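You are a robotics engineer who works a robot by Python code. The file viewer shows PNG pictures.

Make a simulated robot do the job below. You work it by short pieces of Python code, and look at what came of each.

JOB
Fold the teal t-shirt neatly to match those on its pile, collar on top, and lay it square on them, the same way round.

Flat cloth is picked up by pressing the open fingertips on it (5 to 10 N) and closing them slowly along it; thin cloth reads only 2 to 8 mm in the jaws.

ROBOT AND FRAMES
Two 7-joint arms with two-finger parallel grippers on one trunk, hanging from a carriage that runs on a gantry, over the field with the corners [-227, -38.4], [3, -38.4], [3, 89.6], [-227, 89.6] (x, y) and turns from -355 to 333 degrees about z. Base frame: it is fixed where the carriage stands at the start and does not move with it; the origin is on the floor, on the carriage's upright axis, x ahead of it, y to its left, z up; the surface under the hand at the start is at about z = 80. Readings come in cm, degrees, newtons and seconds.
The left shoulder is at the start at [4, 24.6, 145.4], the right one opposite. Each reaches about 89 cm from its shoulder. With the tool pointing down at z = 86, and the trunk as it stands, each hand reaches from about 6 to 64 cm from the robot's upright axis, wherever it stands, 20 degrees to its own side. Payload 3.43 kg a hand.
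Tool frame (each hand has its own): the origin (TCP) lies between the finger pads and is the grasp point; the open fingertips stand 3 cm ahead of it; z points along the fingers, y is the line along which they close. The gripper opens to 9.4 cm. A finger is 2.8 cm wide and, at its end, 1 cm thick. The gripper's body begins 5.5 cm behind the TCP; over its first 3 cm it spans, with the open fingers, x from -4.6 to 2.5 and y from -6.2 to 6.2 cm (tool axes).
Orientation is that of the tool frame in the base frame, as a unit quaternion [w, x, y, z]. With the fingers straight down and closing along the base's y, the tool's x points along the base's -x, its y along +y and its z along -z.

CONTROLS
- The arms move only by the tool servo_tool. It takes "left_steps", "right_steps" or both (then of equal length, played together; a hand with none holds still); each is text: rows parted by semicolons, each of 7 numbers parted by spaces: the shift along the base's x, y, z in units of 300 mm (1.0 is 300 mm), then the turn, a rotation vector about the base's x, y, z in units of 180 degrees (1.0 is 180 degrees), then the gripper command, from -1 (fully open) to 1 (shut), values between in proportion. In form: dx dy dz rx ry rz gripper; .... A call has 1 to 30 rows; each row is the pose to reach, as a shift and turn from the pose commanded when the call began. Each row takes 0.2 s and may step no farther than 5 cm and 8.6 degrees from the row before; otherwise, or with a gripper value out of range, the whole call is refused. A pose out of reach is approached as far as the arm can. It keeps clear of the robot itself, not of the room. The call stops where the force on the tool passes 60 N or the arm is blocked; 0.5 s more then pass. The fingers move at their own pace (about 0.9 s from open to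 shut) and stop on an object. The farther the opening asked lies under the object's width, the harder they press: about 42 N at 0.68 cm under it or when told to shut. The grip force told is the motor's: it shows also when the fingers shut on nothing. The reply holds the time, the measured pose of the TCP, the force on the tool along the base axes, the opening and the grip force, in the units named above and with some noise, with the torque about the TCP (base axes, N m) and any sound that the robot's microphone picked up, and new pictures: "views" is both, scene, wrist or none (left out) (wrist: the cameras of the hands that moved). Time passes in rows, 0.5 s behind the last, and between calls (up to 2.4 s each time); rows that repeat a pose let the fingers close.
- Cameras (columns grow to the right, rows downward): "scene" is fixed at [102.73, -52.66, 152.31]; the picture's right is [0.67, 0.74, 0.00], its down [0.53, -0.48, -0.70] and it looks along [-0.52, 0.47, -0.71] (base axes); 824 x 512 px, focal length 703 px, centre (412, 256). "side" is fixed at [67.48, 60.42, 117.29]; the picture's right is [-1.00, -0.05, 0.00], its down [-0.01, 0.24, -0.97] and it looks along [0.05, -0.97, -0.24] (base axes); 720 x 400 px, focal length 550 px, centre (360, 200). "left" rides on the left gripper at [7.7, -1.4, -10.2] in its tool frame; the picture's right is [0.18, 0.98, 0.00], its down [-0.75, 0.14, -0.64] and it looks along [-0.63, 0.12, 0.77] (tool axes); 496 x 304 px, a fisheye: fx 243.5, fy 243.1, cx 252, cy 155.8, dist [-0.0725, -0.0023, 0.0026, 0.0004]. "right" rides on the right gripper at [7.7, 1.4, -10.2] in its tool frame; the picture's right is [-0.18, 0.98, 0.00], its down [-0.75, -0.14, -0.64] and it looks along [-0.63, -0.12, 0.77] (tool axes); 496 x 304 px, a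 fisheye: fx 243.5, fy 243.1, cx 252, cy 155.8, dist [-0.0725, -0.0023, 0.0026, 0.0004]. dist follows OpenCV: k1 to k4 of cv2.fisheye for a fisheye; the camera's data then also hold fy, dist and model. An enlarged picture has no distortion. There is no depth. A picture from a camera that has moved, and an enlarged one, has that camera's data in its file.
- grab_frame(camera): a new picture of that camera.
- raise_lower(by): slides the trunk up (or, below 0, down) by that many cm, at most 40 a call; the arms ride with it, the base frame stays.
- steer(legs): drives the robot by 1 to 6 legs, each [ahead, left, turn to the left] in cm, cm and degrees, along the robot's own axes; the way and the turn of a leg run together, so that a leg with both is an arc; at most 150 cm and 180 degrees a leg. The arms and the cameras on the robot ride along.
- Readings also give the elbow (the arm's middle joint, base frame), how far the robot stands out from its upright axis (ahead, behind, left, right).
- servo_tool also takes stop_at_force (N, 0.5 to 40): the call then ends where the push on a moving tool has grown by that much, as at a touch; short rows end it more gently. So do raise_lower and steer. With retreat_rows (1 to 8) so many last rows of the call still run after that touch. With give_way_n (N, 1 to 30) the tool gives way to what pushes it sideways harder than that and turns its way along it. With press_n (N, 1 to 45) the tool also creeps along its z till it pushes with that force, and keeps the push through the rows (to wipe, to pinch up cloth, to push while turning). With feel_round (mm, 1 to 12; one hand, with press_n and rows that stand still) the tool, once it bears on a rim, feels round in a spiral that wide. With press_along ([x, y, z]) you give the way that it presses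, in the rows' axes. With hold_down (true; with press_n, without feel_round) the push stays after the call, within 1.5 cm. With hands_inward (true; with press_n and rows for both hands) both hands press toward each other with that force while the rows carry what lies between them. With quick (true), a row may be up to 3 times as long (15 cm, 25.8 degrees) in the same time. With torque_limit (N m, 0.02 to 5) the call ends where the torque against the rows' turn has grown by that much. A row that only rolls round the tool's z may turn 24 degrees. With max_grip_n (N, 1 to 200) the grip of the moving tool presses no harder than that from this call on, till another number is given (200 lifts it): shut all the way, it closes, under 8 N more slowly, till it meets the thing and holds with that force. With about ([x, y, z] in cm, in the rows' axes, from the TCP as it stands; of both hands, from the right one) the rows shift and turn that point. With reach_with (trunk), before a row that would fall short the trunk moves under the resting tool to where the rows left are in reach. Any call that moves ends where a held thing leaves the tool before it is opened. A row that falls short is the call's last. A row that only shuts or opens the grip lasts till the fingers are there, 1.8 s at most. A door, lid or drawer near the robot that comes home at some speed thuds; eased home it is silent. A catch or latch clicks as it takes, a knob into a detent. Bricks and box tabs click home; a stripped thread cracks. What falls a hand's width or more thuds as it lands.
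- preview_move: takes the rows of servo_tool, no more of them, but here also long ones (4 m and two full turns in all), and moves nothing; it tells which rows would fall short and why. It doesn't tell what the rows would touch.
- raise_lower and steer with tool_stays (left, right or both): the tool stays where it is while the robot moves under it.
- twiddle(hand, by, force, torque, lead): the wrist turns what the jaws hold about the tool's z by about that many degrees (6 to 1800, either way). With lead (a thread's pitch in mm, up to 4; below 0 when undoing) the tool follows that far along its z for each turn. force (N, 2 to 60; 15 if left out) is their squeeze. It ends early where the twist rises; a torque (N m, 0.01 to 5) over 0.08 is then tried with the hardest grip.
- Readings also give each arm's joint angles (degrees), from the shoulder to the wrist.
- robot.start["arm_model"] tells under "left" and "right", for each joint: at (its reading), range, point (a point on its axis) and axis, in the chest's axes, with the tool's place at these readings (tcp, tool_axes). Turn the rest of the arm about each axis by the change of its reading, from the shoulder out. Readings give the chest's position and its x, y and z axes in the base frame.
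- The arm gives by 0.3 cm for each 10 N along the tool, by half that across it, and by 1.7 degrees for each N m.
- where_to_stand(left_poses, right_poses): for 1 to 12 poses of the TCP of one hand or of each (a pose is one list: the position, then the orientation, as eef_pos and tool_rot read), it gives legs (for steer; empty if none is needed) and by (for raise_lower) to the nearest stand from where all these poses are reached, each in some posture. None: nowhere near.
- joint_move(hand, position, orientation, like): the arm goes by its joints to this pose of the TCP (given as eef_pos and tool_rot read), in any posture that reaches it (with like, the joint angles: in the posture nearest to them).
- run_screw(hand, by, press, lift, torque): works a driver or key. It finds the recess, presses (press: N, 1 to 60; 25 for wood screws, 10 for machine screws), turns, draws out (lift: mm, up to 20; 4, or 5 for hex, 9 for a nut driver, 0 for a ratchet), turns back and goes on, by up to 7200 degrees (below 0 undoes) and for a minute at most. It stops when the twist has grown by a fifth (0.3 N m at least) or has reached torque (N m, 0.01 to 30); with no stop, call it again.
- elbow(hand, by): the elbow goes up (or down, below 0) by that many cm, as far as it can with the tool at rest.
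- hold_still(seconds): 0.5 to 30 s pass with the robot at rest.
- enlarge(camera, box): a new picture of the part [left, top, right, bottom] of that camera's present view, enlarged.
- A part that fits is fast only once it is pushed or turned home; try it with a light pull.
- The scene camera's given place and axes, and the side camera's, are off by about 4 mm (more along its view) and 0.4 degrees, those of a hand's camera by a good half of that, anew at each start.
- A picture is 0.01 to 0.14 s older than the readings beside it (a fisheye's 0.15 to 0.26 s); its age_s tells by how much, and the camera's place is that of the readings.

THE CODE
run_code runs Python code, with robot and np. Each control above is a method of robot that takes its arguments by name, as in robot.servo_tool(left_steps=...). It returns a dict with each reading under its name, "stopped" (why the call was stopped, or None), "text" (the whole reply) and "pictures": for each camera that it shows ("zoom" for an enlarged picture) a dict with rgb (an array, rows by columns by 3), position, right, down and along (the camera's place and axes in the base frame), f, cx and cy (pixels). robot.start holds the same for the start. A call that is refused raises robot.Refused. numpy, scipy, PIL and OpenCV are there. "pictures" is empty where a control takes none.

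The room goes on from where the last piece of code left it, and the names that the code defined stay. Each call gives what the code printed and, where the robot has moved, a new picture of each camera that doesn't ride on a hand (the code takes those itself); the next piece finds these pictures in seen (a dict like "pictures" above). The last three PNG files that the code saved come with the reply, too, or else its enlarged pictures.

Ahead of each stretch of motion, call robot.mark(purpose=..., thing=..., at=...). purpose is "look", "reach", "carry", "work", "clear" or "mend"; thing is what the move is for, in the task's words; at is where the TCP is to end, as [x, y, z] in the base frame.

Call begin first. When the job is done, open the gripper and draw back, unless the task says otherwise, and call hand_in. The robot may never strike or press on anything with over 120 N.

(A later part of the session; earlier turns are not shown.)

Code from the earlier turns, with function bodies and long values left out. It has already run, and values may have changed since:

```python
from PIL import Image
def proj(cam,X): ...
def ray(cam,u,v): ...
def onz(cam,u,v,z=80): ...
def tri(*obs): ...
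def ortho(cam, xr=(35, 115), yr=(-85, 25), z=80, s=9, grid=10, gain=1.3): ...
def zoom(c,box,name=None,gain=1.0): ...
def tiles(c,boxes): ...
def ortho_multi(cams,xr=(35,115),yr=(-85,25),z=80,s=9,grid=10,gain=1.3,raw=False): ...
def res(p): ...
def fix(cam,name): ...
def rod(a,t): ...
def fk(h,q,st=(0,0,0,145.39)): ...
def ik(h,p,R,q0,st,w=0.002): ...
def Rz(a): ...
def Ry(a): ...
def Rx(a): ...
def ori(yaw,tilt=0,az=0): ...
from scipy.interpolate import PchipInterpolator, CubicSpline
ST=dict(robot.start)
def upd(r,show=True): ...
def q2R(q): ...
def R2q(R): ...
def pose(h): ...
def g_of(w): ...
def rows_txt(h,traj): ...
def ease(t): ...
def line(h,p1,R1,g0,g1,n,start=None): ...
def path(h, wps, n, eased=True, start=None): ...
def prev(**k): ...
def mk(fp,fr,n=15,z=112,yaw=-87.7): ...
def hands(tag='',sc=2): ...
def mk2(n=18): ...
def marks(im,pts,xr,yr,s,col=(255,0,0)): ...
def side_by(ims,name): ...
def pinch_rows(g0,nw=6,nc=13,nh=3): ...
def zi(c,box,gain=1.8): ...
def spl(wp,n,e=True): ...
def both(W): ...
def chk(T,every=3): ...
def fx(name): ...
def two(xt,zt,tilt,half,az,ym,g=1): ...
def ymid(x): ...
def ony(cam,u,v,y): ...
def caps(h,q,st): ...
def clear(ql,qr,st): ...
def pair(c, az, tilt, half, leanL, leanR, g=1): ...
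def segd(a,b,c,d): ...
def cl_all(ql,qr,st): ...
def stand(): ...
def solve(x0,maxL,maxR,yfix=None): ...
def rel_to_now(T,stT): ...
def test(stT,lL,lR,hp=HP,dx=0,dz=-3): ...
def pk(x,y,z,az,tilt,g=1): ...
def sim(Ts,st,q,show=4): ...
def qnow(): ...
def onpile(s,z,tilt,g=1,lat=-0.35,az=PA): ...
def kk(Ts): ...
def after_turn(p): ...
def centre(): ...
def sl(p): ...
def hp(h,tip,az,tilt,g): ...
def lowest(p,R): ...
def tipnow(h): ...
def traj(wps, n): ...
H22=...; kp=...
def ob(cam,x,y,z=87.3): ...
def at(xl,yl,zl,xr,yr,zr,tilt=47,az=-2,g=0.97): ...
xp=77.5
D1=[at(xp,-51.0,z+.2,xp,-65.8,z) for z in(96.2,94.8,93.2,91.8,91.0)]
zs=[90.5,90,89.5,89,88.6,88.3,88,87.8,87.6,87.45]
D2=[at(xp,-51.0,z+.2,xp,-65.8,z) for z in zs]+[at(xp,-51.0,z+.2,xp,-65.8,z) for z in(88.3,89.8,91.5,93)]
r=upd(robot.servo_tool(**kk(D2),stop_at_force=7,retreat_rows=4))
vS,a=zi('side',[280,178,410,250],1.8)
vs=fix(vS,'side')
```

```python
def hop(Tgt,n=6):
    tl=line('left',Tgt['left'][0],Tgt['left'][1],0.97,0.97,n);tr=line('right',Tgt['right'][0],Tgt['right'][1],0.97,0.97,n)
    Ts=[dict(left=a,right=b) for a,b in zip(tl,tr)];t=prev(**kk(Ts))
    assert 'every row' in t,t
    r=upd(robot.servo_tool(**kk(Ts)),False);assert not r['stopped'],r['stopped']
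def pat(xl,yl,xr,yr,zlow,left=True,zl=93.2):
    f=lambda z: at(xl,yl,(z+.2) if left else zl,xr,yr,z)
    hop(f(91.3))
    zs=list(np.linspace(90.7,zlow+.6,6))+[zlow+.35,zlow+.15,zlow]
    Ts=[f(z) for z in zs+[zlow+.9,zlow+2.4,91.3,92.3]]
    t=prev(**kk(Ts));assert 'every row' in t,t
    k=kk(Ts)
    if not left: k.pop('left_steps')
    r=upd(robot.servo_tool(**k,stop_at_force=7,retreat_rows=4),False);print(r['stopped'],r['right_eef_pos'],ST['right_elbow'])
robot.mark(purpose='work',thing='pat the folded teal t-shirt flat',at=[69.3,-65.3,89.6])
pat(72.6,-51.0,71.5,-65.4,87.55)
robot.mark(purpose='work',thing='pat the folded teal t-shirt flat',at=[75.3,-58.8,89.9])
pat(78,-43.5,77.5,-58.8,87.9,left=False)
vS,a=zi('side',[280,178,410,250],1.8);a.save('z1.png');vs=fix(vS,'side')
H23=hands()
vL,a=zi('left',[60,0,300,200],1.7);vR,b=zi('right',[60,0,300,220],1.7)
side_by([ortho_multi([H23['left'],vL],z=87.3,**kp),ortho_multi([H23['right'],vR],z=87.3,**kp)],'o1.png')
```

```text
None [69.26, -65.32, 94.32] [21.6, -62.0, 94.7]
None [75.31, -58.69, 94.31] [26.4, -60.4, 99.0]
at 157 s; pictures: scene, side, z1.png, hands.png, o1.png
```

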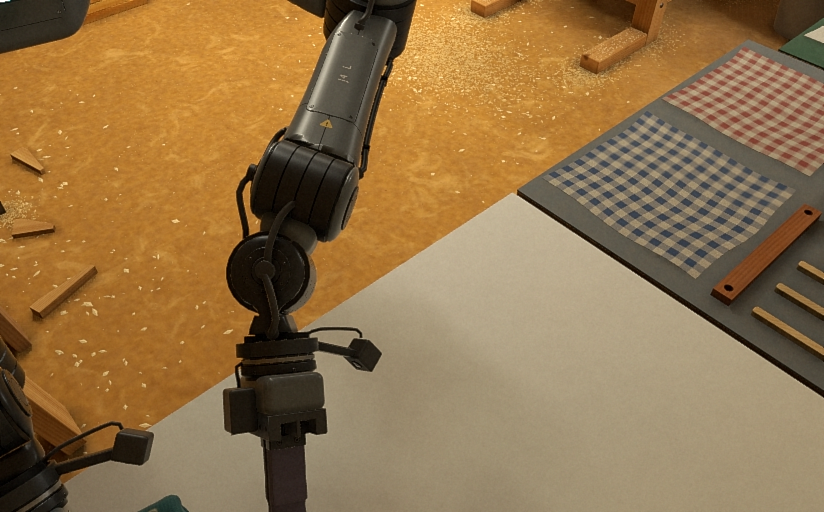

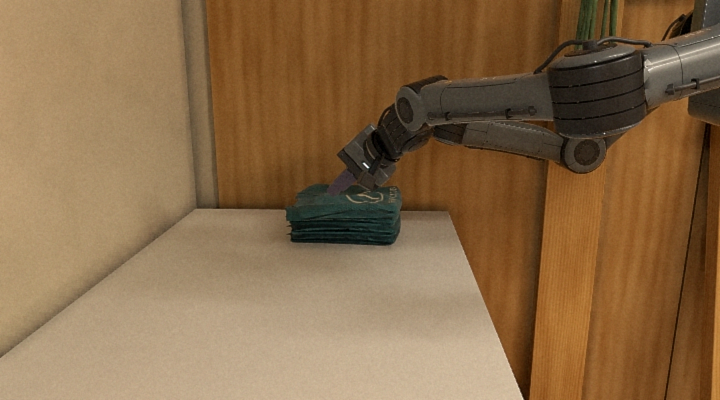

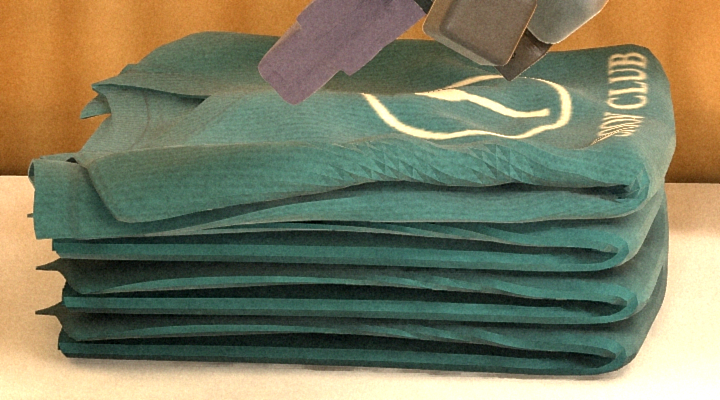

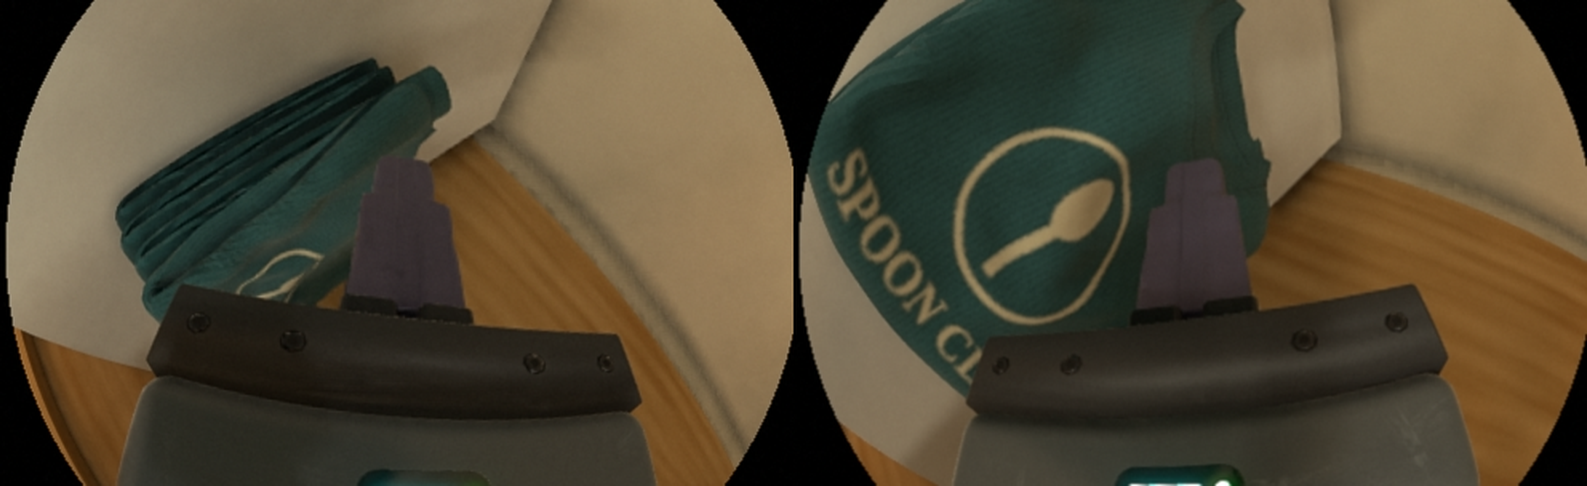

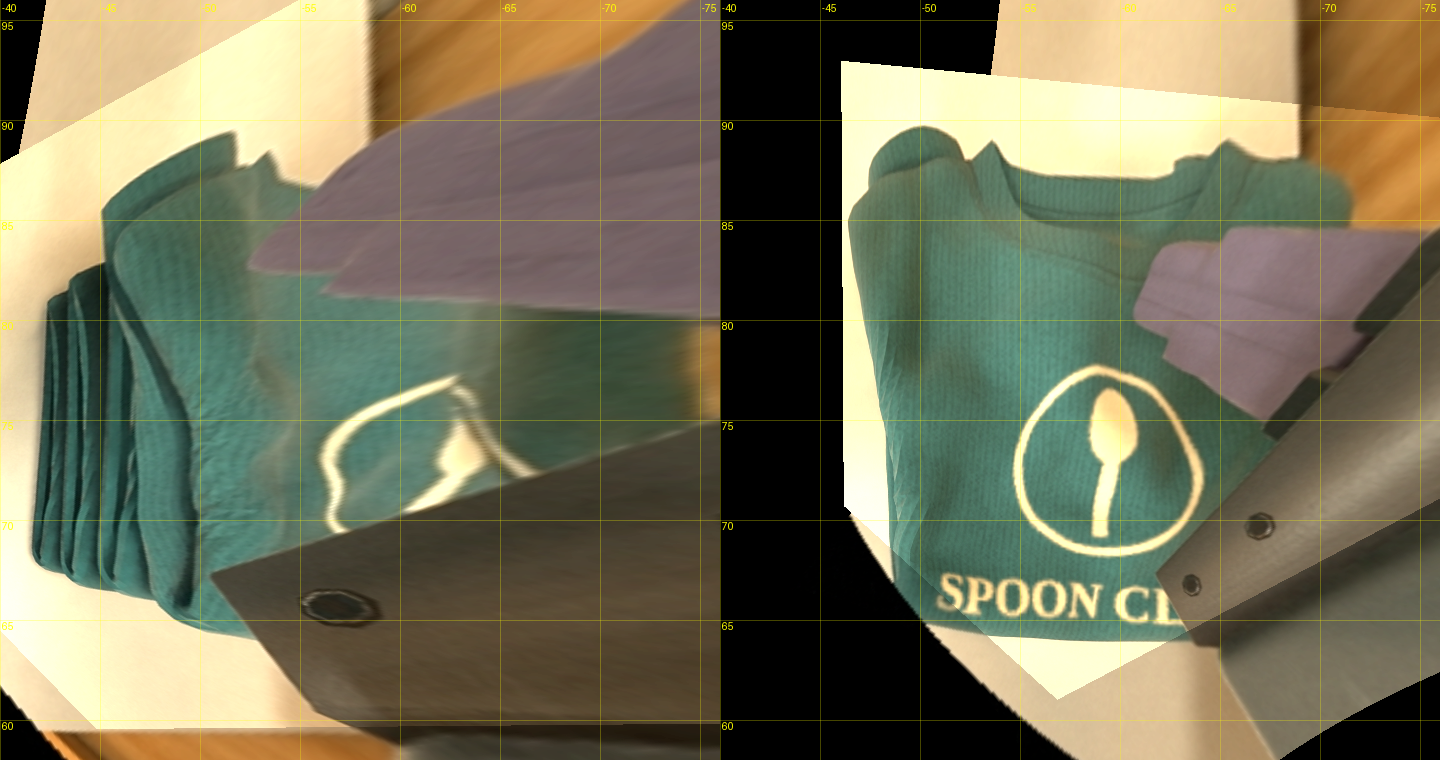

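```python
wl=np.array([tipnow('left'),[82.3,-43.6,90.6],[84.0,-44.4,88.1],[84.2,-45.6,87.25]])
def curve(w,n,e=True):
    w=np.array(w,float);d=np.r_[0,np.cumsum(np.linalg.norm(np.diff(w,axis=0),axis=1))];t=np.arange(1,n+1)/n
    return PchipInterpolator(d/d[-1],w)(ease(t) if e else t)
Lp=list(curve(wl,9))+list(curve([[84.2,-45.6,87.25],[84.2,-46.7,86.8],[84.2,-47.7,86.35]],8,False))+[[84.2,-47.7,86.35]]+list(curve([[84.2,-47.7,86.35],[84.1,-45.6,86.2],[83.4,-43.2,87.5],[81.5,-41.5,92]],9))
Rp=list(curve([tipnow('right'),[76.5,-61,96],[75.5,-63.5,99]],9));Rp+=[Rp[-1]]*(len(Lp)-9)
Ts=[at(*a,*b) for a,b in zip(Lp,Rp)]
print(lowest(*Ts[17]['left'][:2]))
q=sim(Ts,stand(),qnow(),6);t=prev(**kk(Ts));print(t)
if 'every row' in t:
    robot.mark(purpose='work',thing="tuck in the teal t-shirt's shoulder corner",at=[82.2,-46.4,88.2])
    r=upd(robot.servo_tool(**kk(Ts)))
    vS,a=zi('side',[280,178,410,250],1.8);a.save('z1.png');vs=fix(vS,'side')
    H24=hands()
    vL,a=zi('left',[60,0,300,200],1.7);vR,b=zi('right',[40,0,280,200],1.7)
    side_by([ortho_multi([H24['left'],vL],z=87.3,**kp),ortho_multi([H24['right'],vR],z=87.3,**kp)],'o1.png')
```

```text
(array([ 75.4, -41.4,  86.3]), np.float64(85.28360099209529), np.float64(85.27111634422506))
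6 [ 72.3  24.6 -84.6  59.  -26.  -14.6  17.6] [ 40.6  -9.9 -12.4  74.9  12.1 -69.3  83.1] [np.float64(0.0), np.float64(0.0)] (12.8, 'l5', 'cam') elbR [ 26.5 -61.7  99. ]
12 [ 71.2  18.3 -85.6  50.1 -23.7 -12.4  16. ] [ 40.9  -9.2 -10.7  77.7  11.2 -72.3  82.1] [np.float64(0.0), np.float64(0.0)] (13.5, 'l5', 'cam') elbR [ 26.5 -62.2  99.1]
18 [ 71.   15.7 -85.9  47.1 -23.  -12.   15.7] [ 40.9  -9.2 -10.7  77.7  11.2 -72.3  82.1] [np.float64(0.0), np.float64(0.0)] (12.7, 'l5', 'cam') elbR [ 26.5 -62.2  99.1]
24 [ 71.7  28.3 -84.5  63.7 -25.9 -15.5  18. ] [ 40.9  -9.2 -10.7  77.7  11.2 -72.3  82.1] [np.float64(0.0), np.float64(0.0)] (16.5, 'l5', 'cam') elbR [ 26.5 -62.2  99.1]
27 [ 73.4  32.  -83.2  70.5 -29.3 -18.1  20.4] [ 40.9  -9.2 -10.7  77.7  11.2 -72.3  82.1] [np.float64(0.0), np.float64(0.0)] (15.9, 'body', 'cam') elbR [ 26.5 -62.2  99.1]
every row is in reach
t 163.0 stopped: None
  left [79.55, -40.18, 93.81] [0.423, 0.703, 0.558, 0.121] F [-0.1, 2.3, -2.1] w 0.0 gf 32.2 q [73.1, 32.0, -82.7, 70.8, -29.3, -18.7, 20.5]
  right [73.38, -63.36, 101.06] [0.289, 0.663, 0.635, 0.273] F [0.0, -0.7, -0.1] w 0.0 gf 31.3 q [41.0, -9.6, -10.4, 77.4, 11.8, -72.2, 81.3]
  base [3.32, -38.01, -12.3] chest [3.01, -38.01, 122.23]
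   ["left joints allow a turn about the tool's z of: [230.0, -270.0]", "right joints allow a turn about the tool's z of: [60.0, -360.0]", 'stops so far: 2']
at 163 s; pictures: scene, side, z1.png, hands.png, o1.png
```

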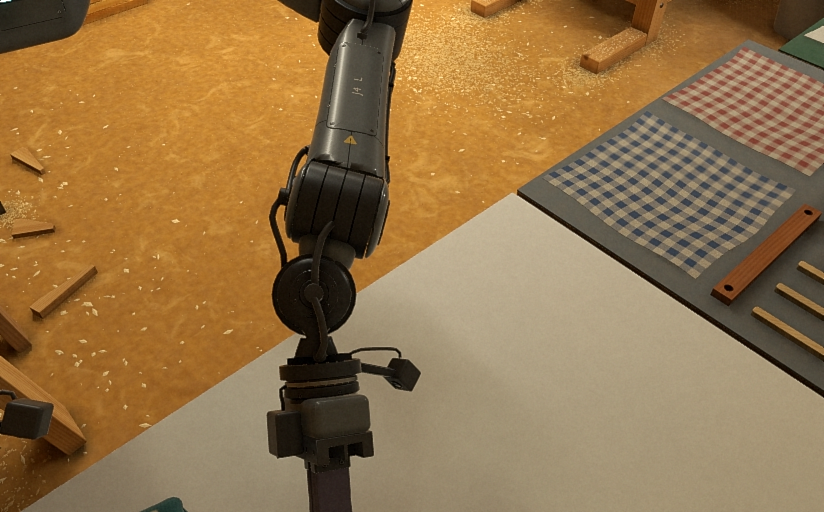

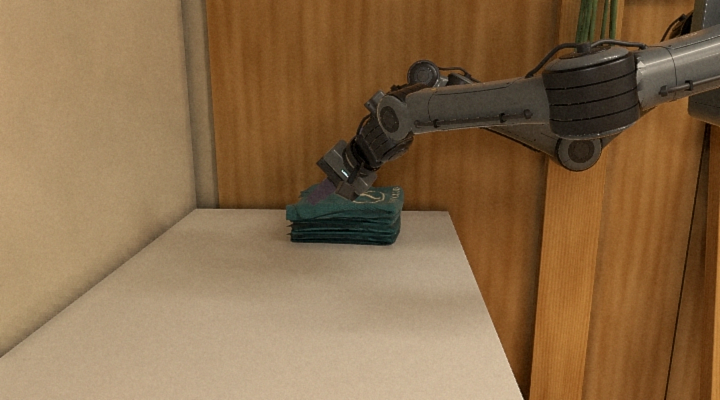

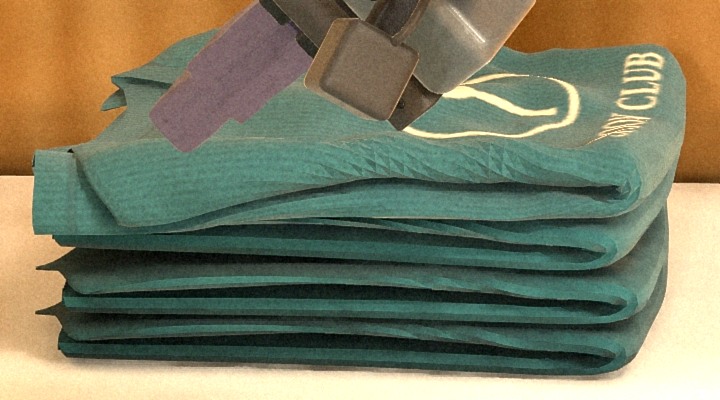

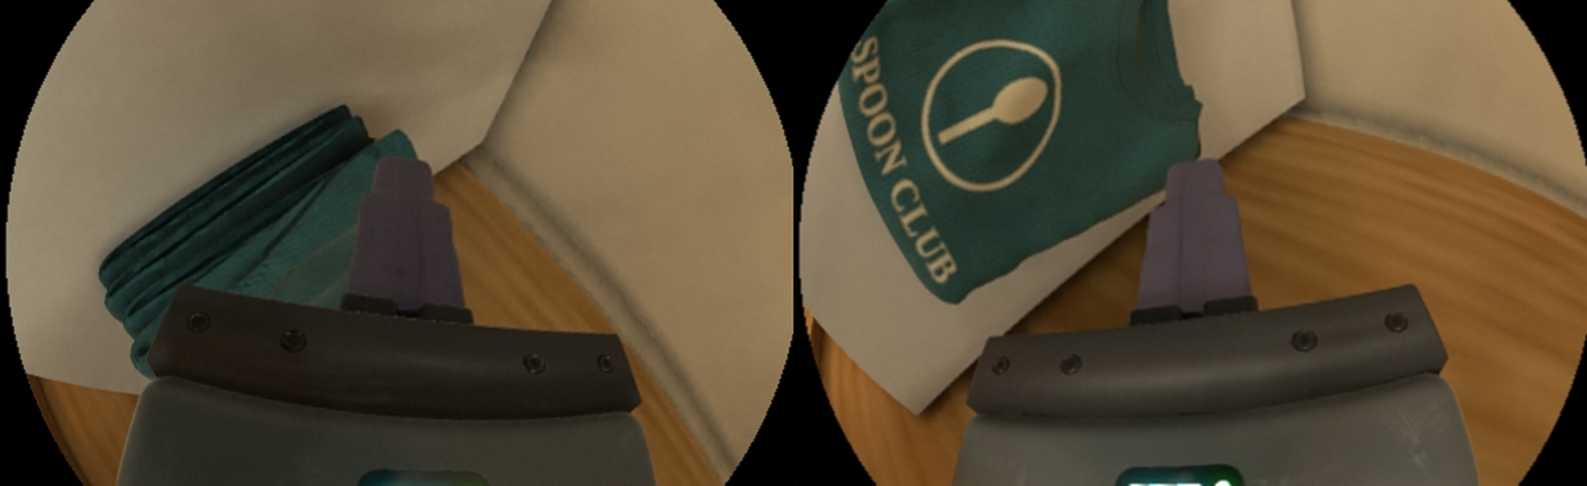

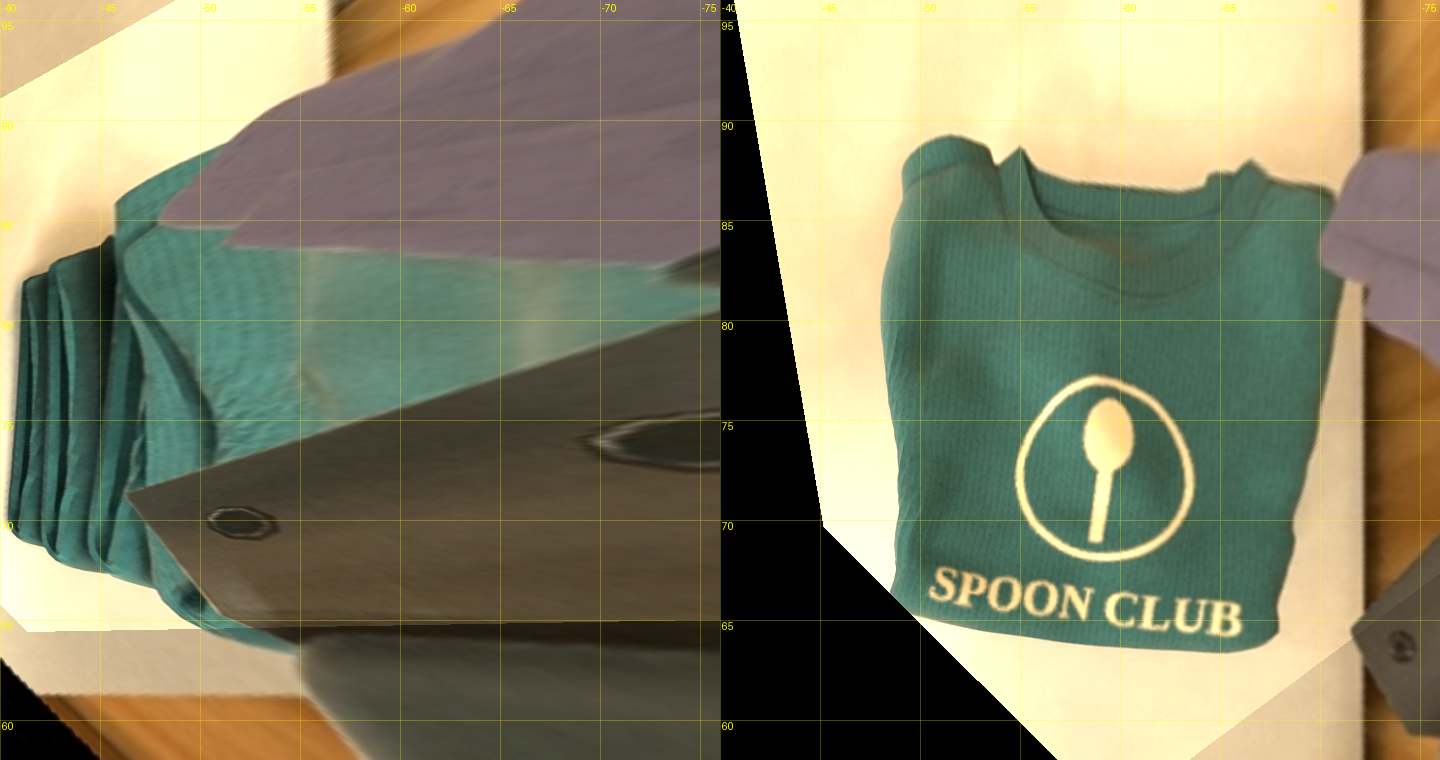

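```python
Rt=traj([[*tipnow('left'),*tipnow('right'),-2,47,0.97],[74,-36,98,70,-60,101.5,0,55,0],[62,-30,103,60,-53,103,2,62,-1]],14)
q=sim(Rt,stand(),qnow(),2);t=prev(**kk(Rt));print(t)
ok=all(True for _ in [0])
qq=qnow();ys=[]
for T in Rt:
    qq['right']=ik('right',T['right'][0],T['right'][1],qq['right'],stand())[0];ys.append(fk('right',qq['right'],stand())[2][3][1])
print(min(ys))
if 'every row' in t and min(ys)>-64.5:
    robot.mark(purpose='clear',thing='teal t-shirt on its pile',at=[57.4,-53,104.4])
    r=upd(robot.servo_tool(**kk(Rt)));print(ST['right_elbow'])
    vS,a=zi('side',[280,178,410,250],1.8);a.save('z1.png');vs=fix(vS,'side')
    H25=hands()
    vL,a=zi('left',[100,0,300,200],1.7);vR,b=zi('right',[80,0,280,200],1.7)
    side_by([a.resize((750,750),Image.LANCZOS),b.resize((750,750),Image.LANCZOS)],'z2.png')
```

```text
2 [ 73.   36.1 -82.6  77.8 -28.7 -21.7  21. ] [ 38.7  -9.3 -11.4  81.6  12.1 -72.2  81.2] [np.float64(0.0), np.float64(0.0)] (15.9, 'body', 'cam') elbR [ 25.7 -61.9  98.1]
4 [ 72.8  42.2 -82.3  88.1 -27.6 -26.6  21.9] [ 35.1  -8.8 -13.3  88.   12.8 -72.3  81.2] [np.float64(0.0), np.float64(0.0)] (16.0, 'body', 'cam') elbR [ 24.1 -61.7  96.7]
6 [ 72.5  49.  -82.   99.3 -26.4 -31.8  22.7] [ 30.8  -7.7 -16.5  95.4  14.3 -72.3  81.5] [np.float64(0.0), np.float64(0.0)] (16.0, 'body', 'cam') elbR [ 22.1 -61.8  95. ]
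8 [ 72.1  55.7 -81.8 110.  -25.  -36.8  23.2] [ 26.7  -5.3 -21.4 102.8  17.3 -72.5  82.5] [np.float64(0.0), np.float64(0.0)] (15.7, 'body', 'cam') elbR [ 19.9 -62.5  93.5]
10 [ 71.5  61.9 -81.8 119.7 -23.4 -41.2  23.3] [ 24.   -1.  -28.3 109.6  22.3 -72.9  84.2] [np.float64(0.0), np.float64(0.0)] (15.2, 'body', 'cam') elbR [ 18.  -64.3  92.4]
12 [ 70.9  67.  -82.  127.3 -21.8 -44.6  23. ] [ 23.9   4.6 -36.7 114.8  29.2 -73.7  86.6] [np.float64(0.0), np.float64(0.0)] (14.5, 'body', 'cam') elbR [ 17.1 -67.2  92.2]
14 [ 70.4  70.2 -82.2 132.  -20.4 -46.6  22.4] [ 25.8   9.4 -44.  117.8  35.5 -74.6  88.7] [np.float64(0.0), np.float64(0.0)] (13.9, 'body', 'cam') elbR [ 17.3 -69.8  92.8]
every row is in reach
-69.81039168093386
at 163 s; pictures: scene, side
```

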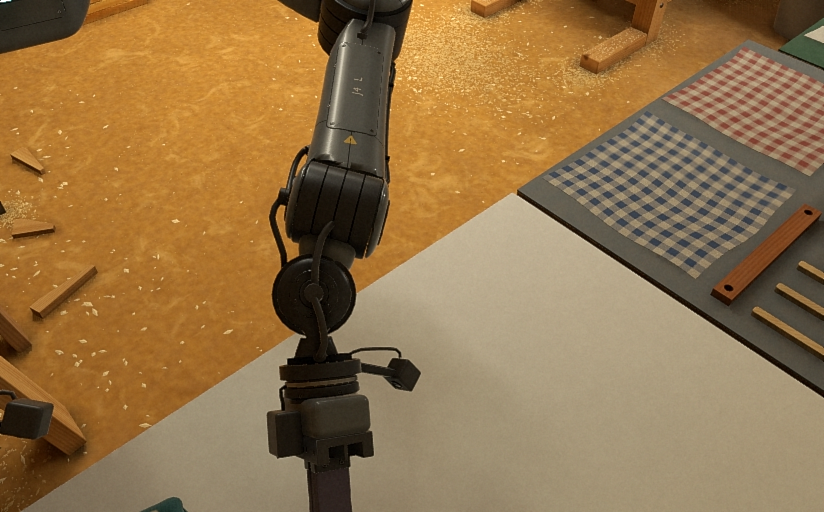

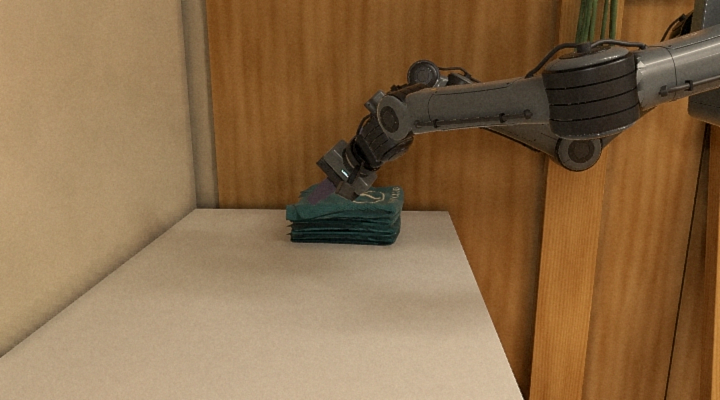

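```python
best=None
for xr_,yr_,zr_,tl_ in[(66,-55,104,70),(67,-56,104,66),(69,-56,105,66),(70,-57,105,64)]:
    Rt=traj([[*tipnow('left'),*tipnow('right'),-2,47,0.97],[76,-37,98,73.3,-60.5,102,-1,56,0],[69,-32,104,xr_,yr_,zr_,0,tl_,-1]],12)
    qq=qnow();ys=[]
    for T in Rt:
        qq['right']=ik('right',T['right'][0],T['right'][1],qq['right'],stand())[0];ys.append(fk('right',qq['right'],stand())[2][3][1])
    t=prev(**kk(Rt));print(xr_,yr_,zr_,tl_,min(ys),t)
    if 'every row' in t and min(ys)>-63.8: best=Rt;break
if best:
    robot.mark(purpose='clear',thing='teal t-shirt on its pile',at=[float(v) for v in best[-1]['right'][0]])
    r=upd(robot.servo_tool(**kk(best)));print(ST['right_elbow'])
    vS,a=zi('side',[280,178,410,250],1.8);a.save('z1.png');vs=fix(vS,'side')
    H25=hands()
    vL,a=zi('left',[40,30,240,230],1.7);vR,b=zi('right',[30,30,230,230],1.7)
    side_by([a.resize((750,750),Image.LANCZOS),b.resize((750,750),Image.LANCZOS)],'z2.png')
```

```text
66 -55 104 70 -63.14062701982335 every row is in reach
t 165.8 stopped: None
  left [66.55, -30.62, 104.99] [0.523, 0.66, 0.472, 0.262] F [-0.2, 2.3, -1.6] w 9.4 gf 0.1 q [70.5, 63.8, -84.7, 119.5, -6.4, -40.9, 6.9]
  right [63.08, -55.01, 104.98] [0.409, 0.584, 0.575, 0.401] F [0.6, -0.8, -0.7] w 9.4 gf 0.0 q [22.7, -0.2, -32.7, 108.5, 27.3, -59.4, 84.1]
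  base [3.32, -38.01, -12.3] chest [3.02, -38.01, 122.17]
   ["left joints allow a turn about the tool's z of: [190.0, -230.0]", "right joints allow a turn about the tool's z of: [20.0, -360.0]", 'stops so far: 2']
[17.2, -64.5, 91.9]
at 166 s; pictures: scene, side, z1.png, hands.png, z2.png
```

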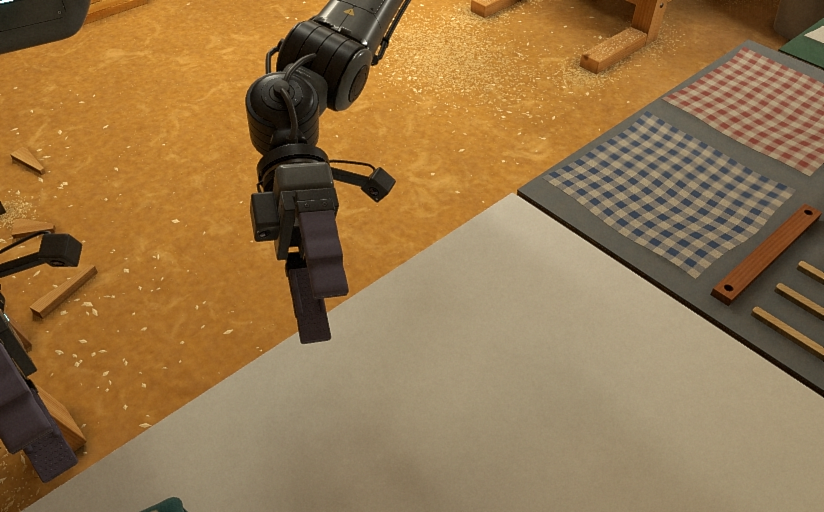

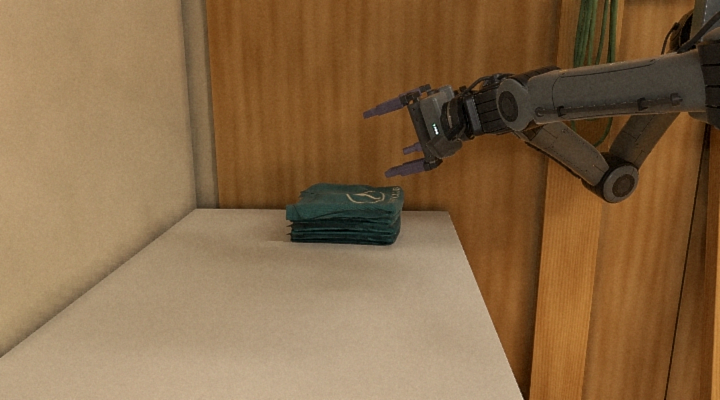

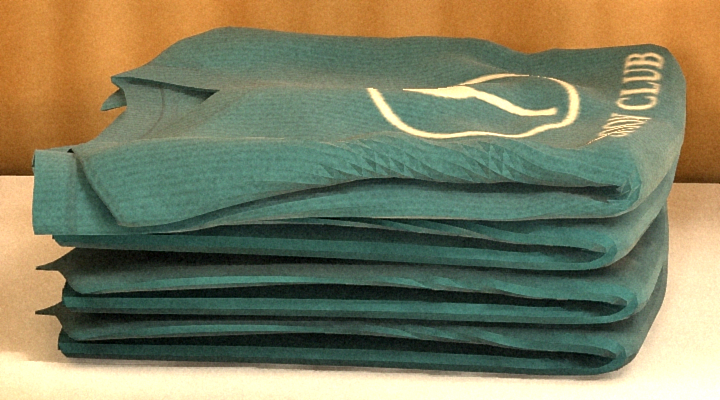

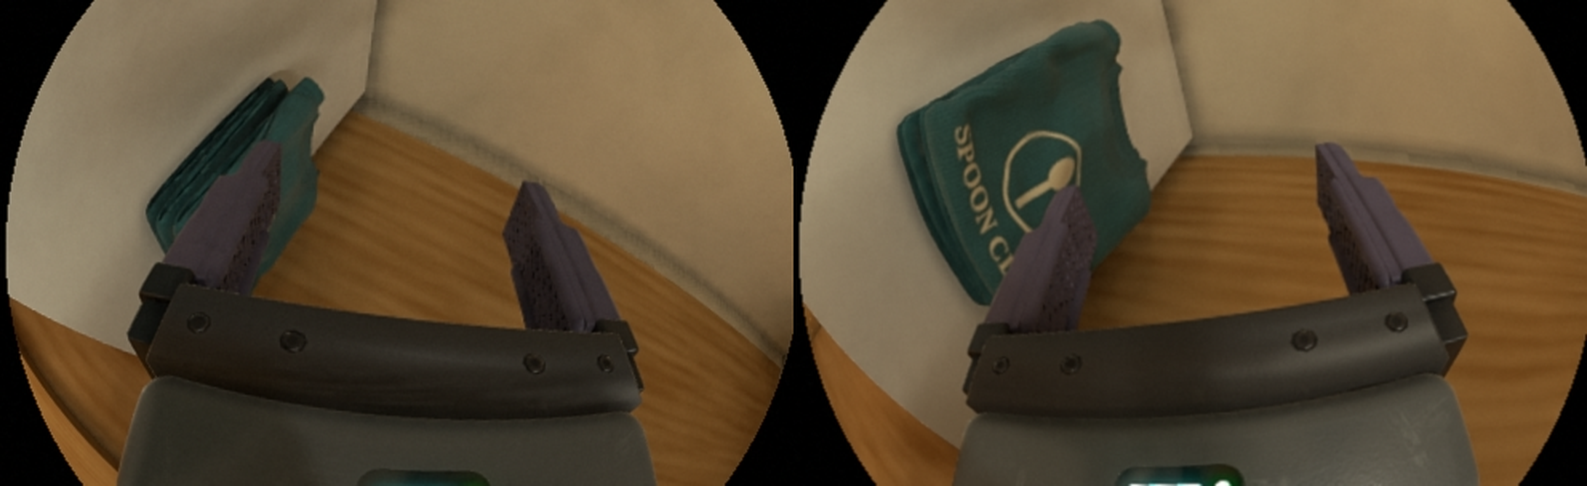

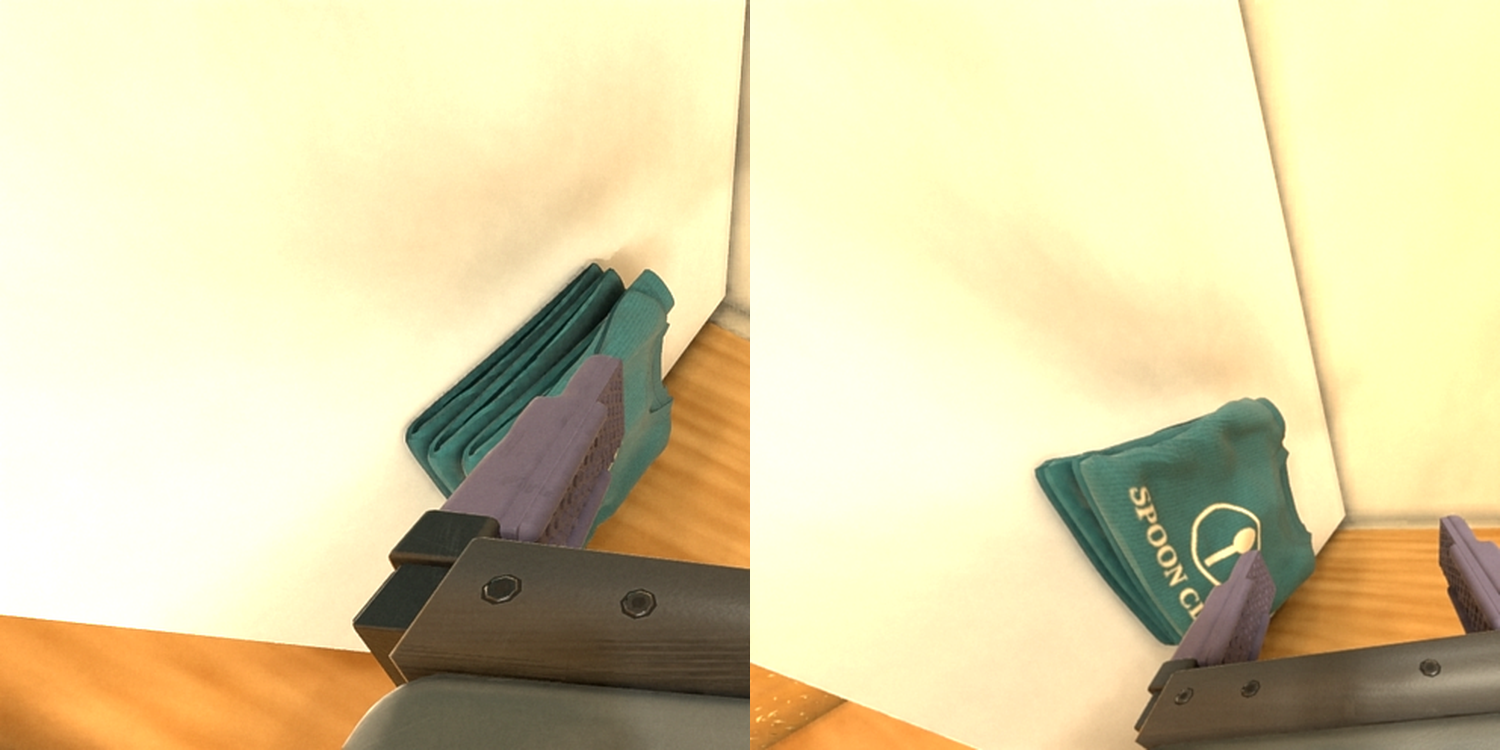

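Request:
hand_in()

```text
Handed in.
```

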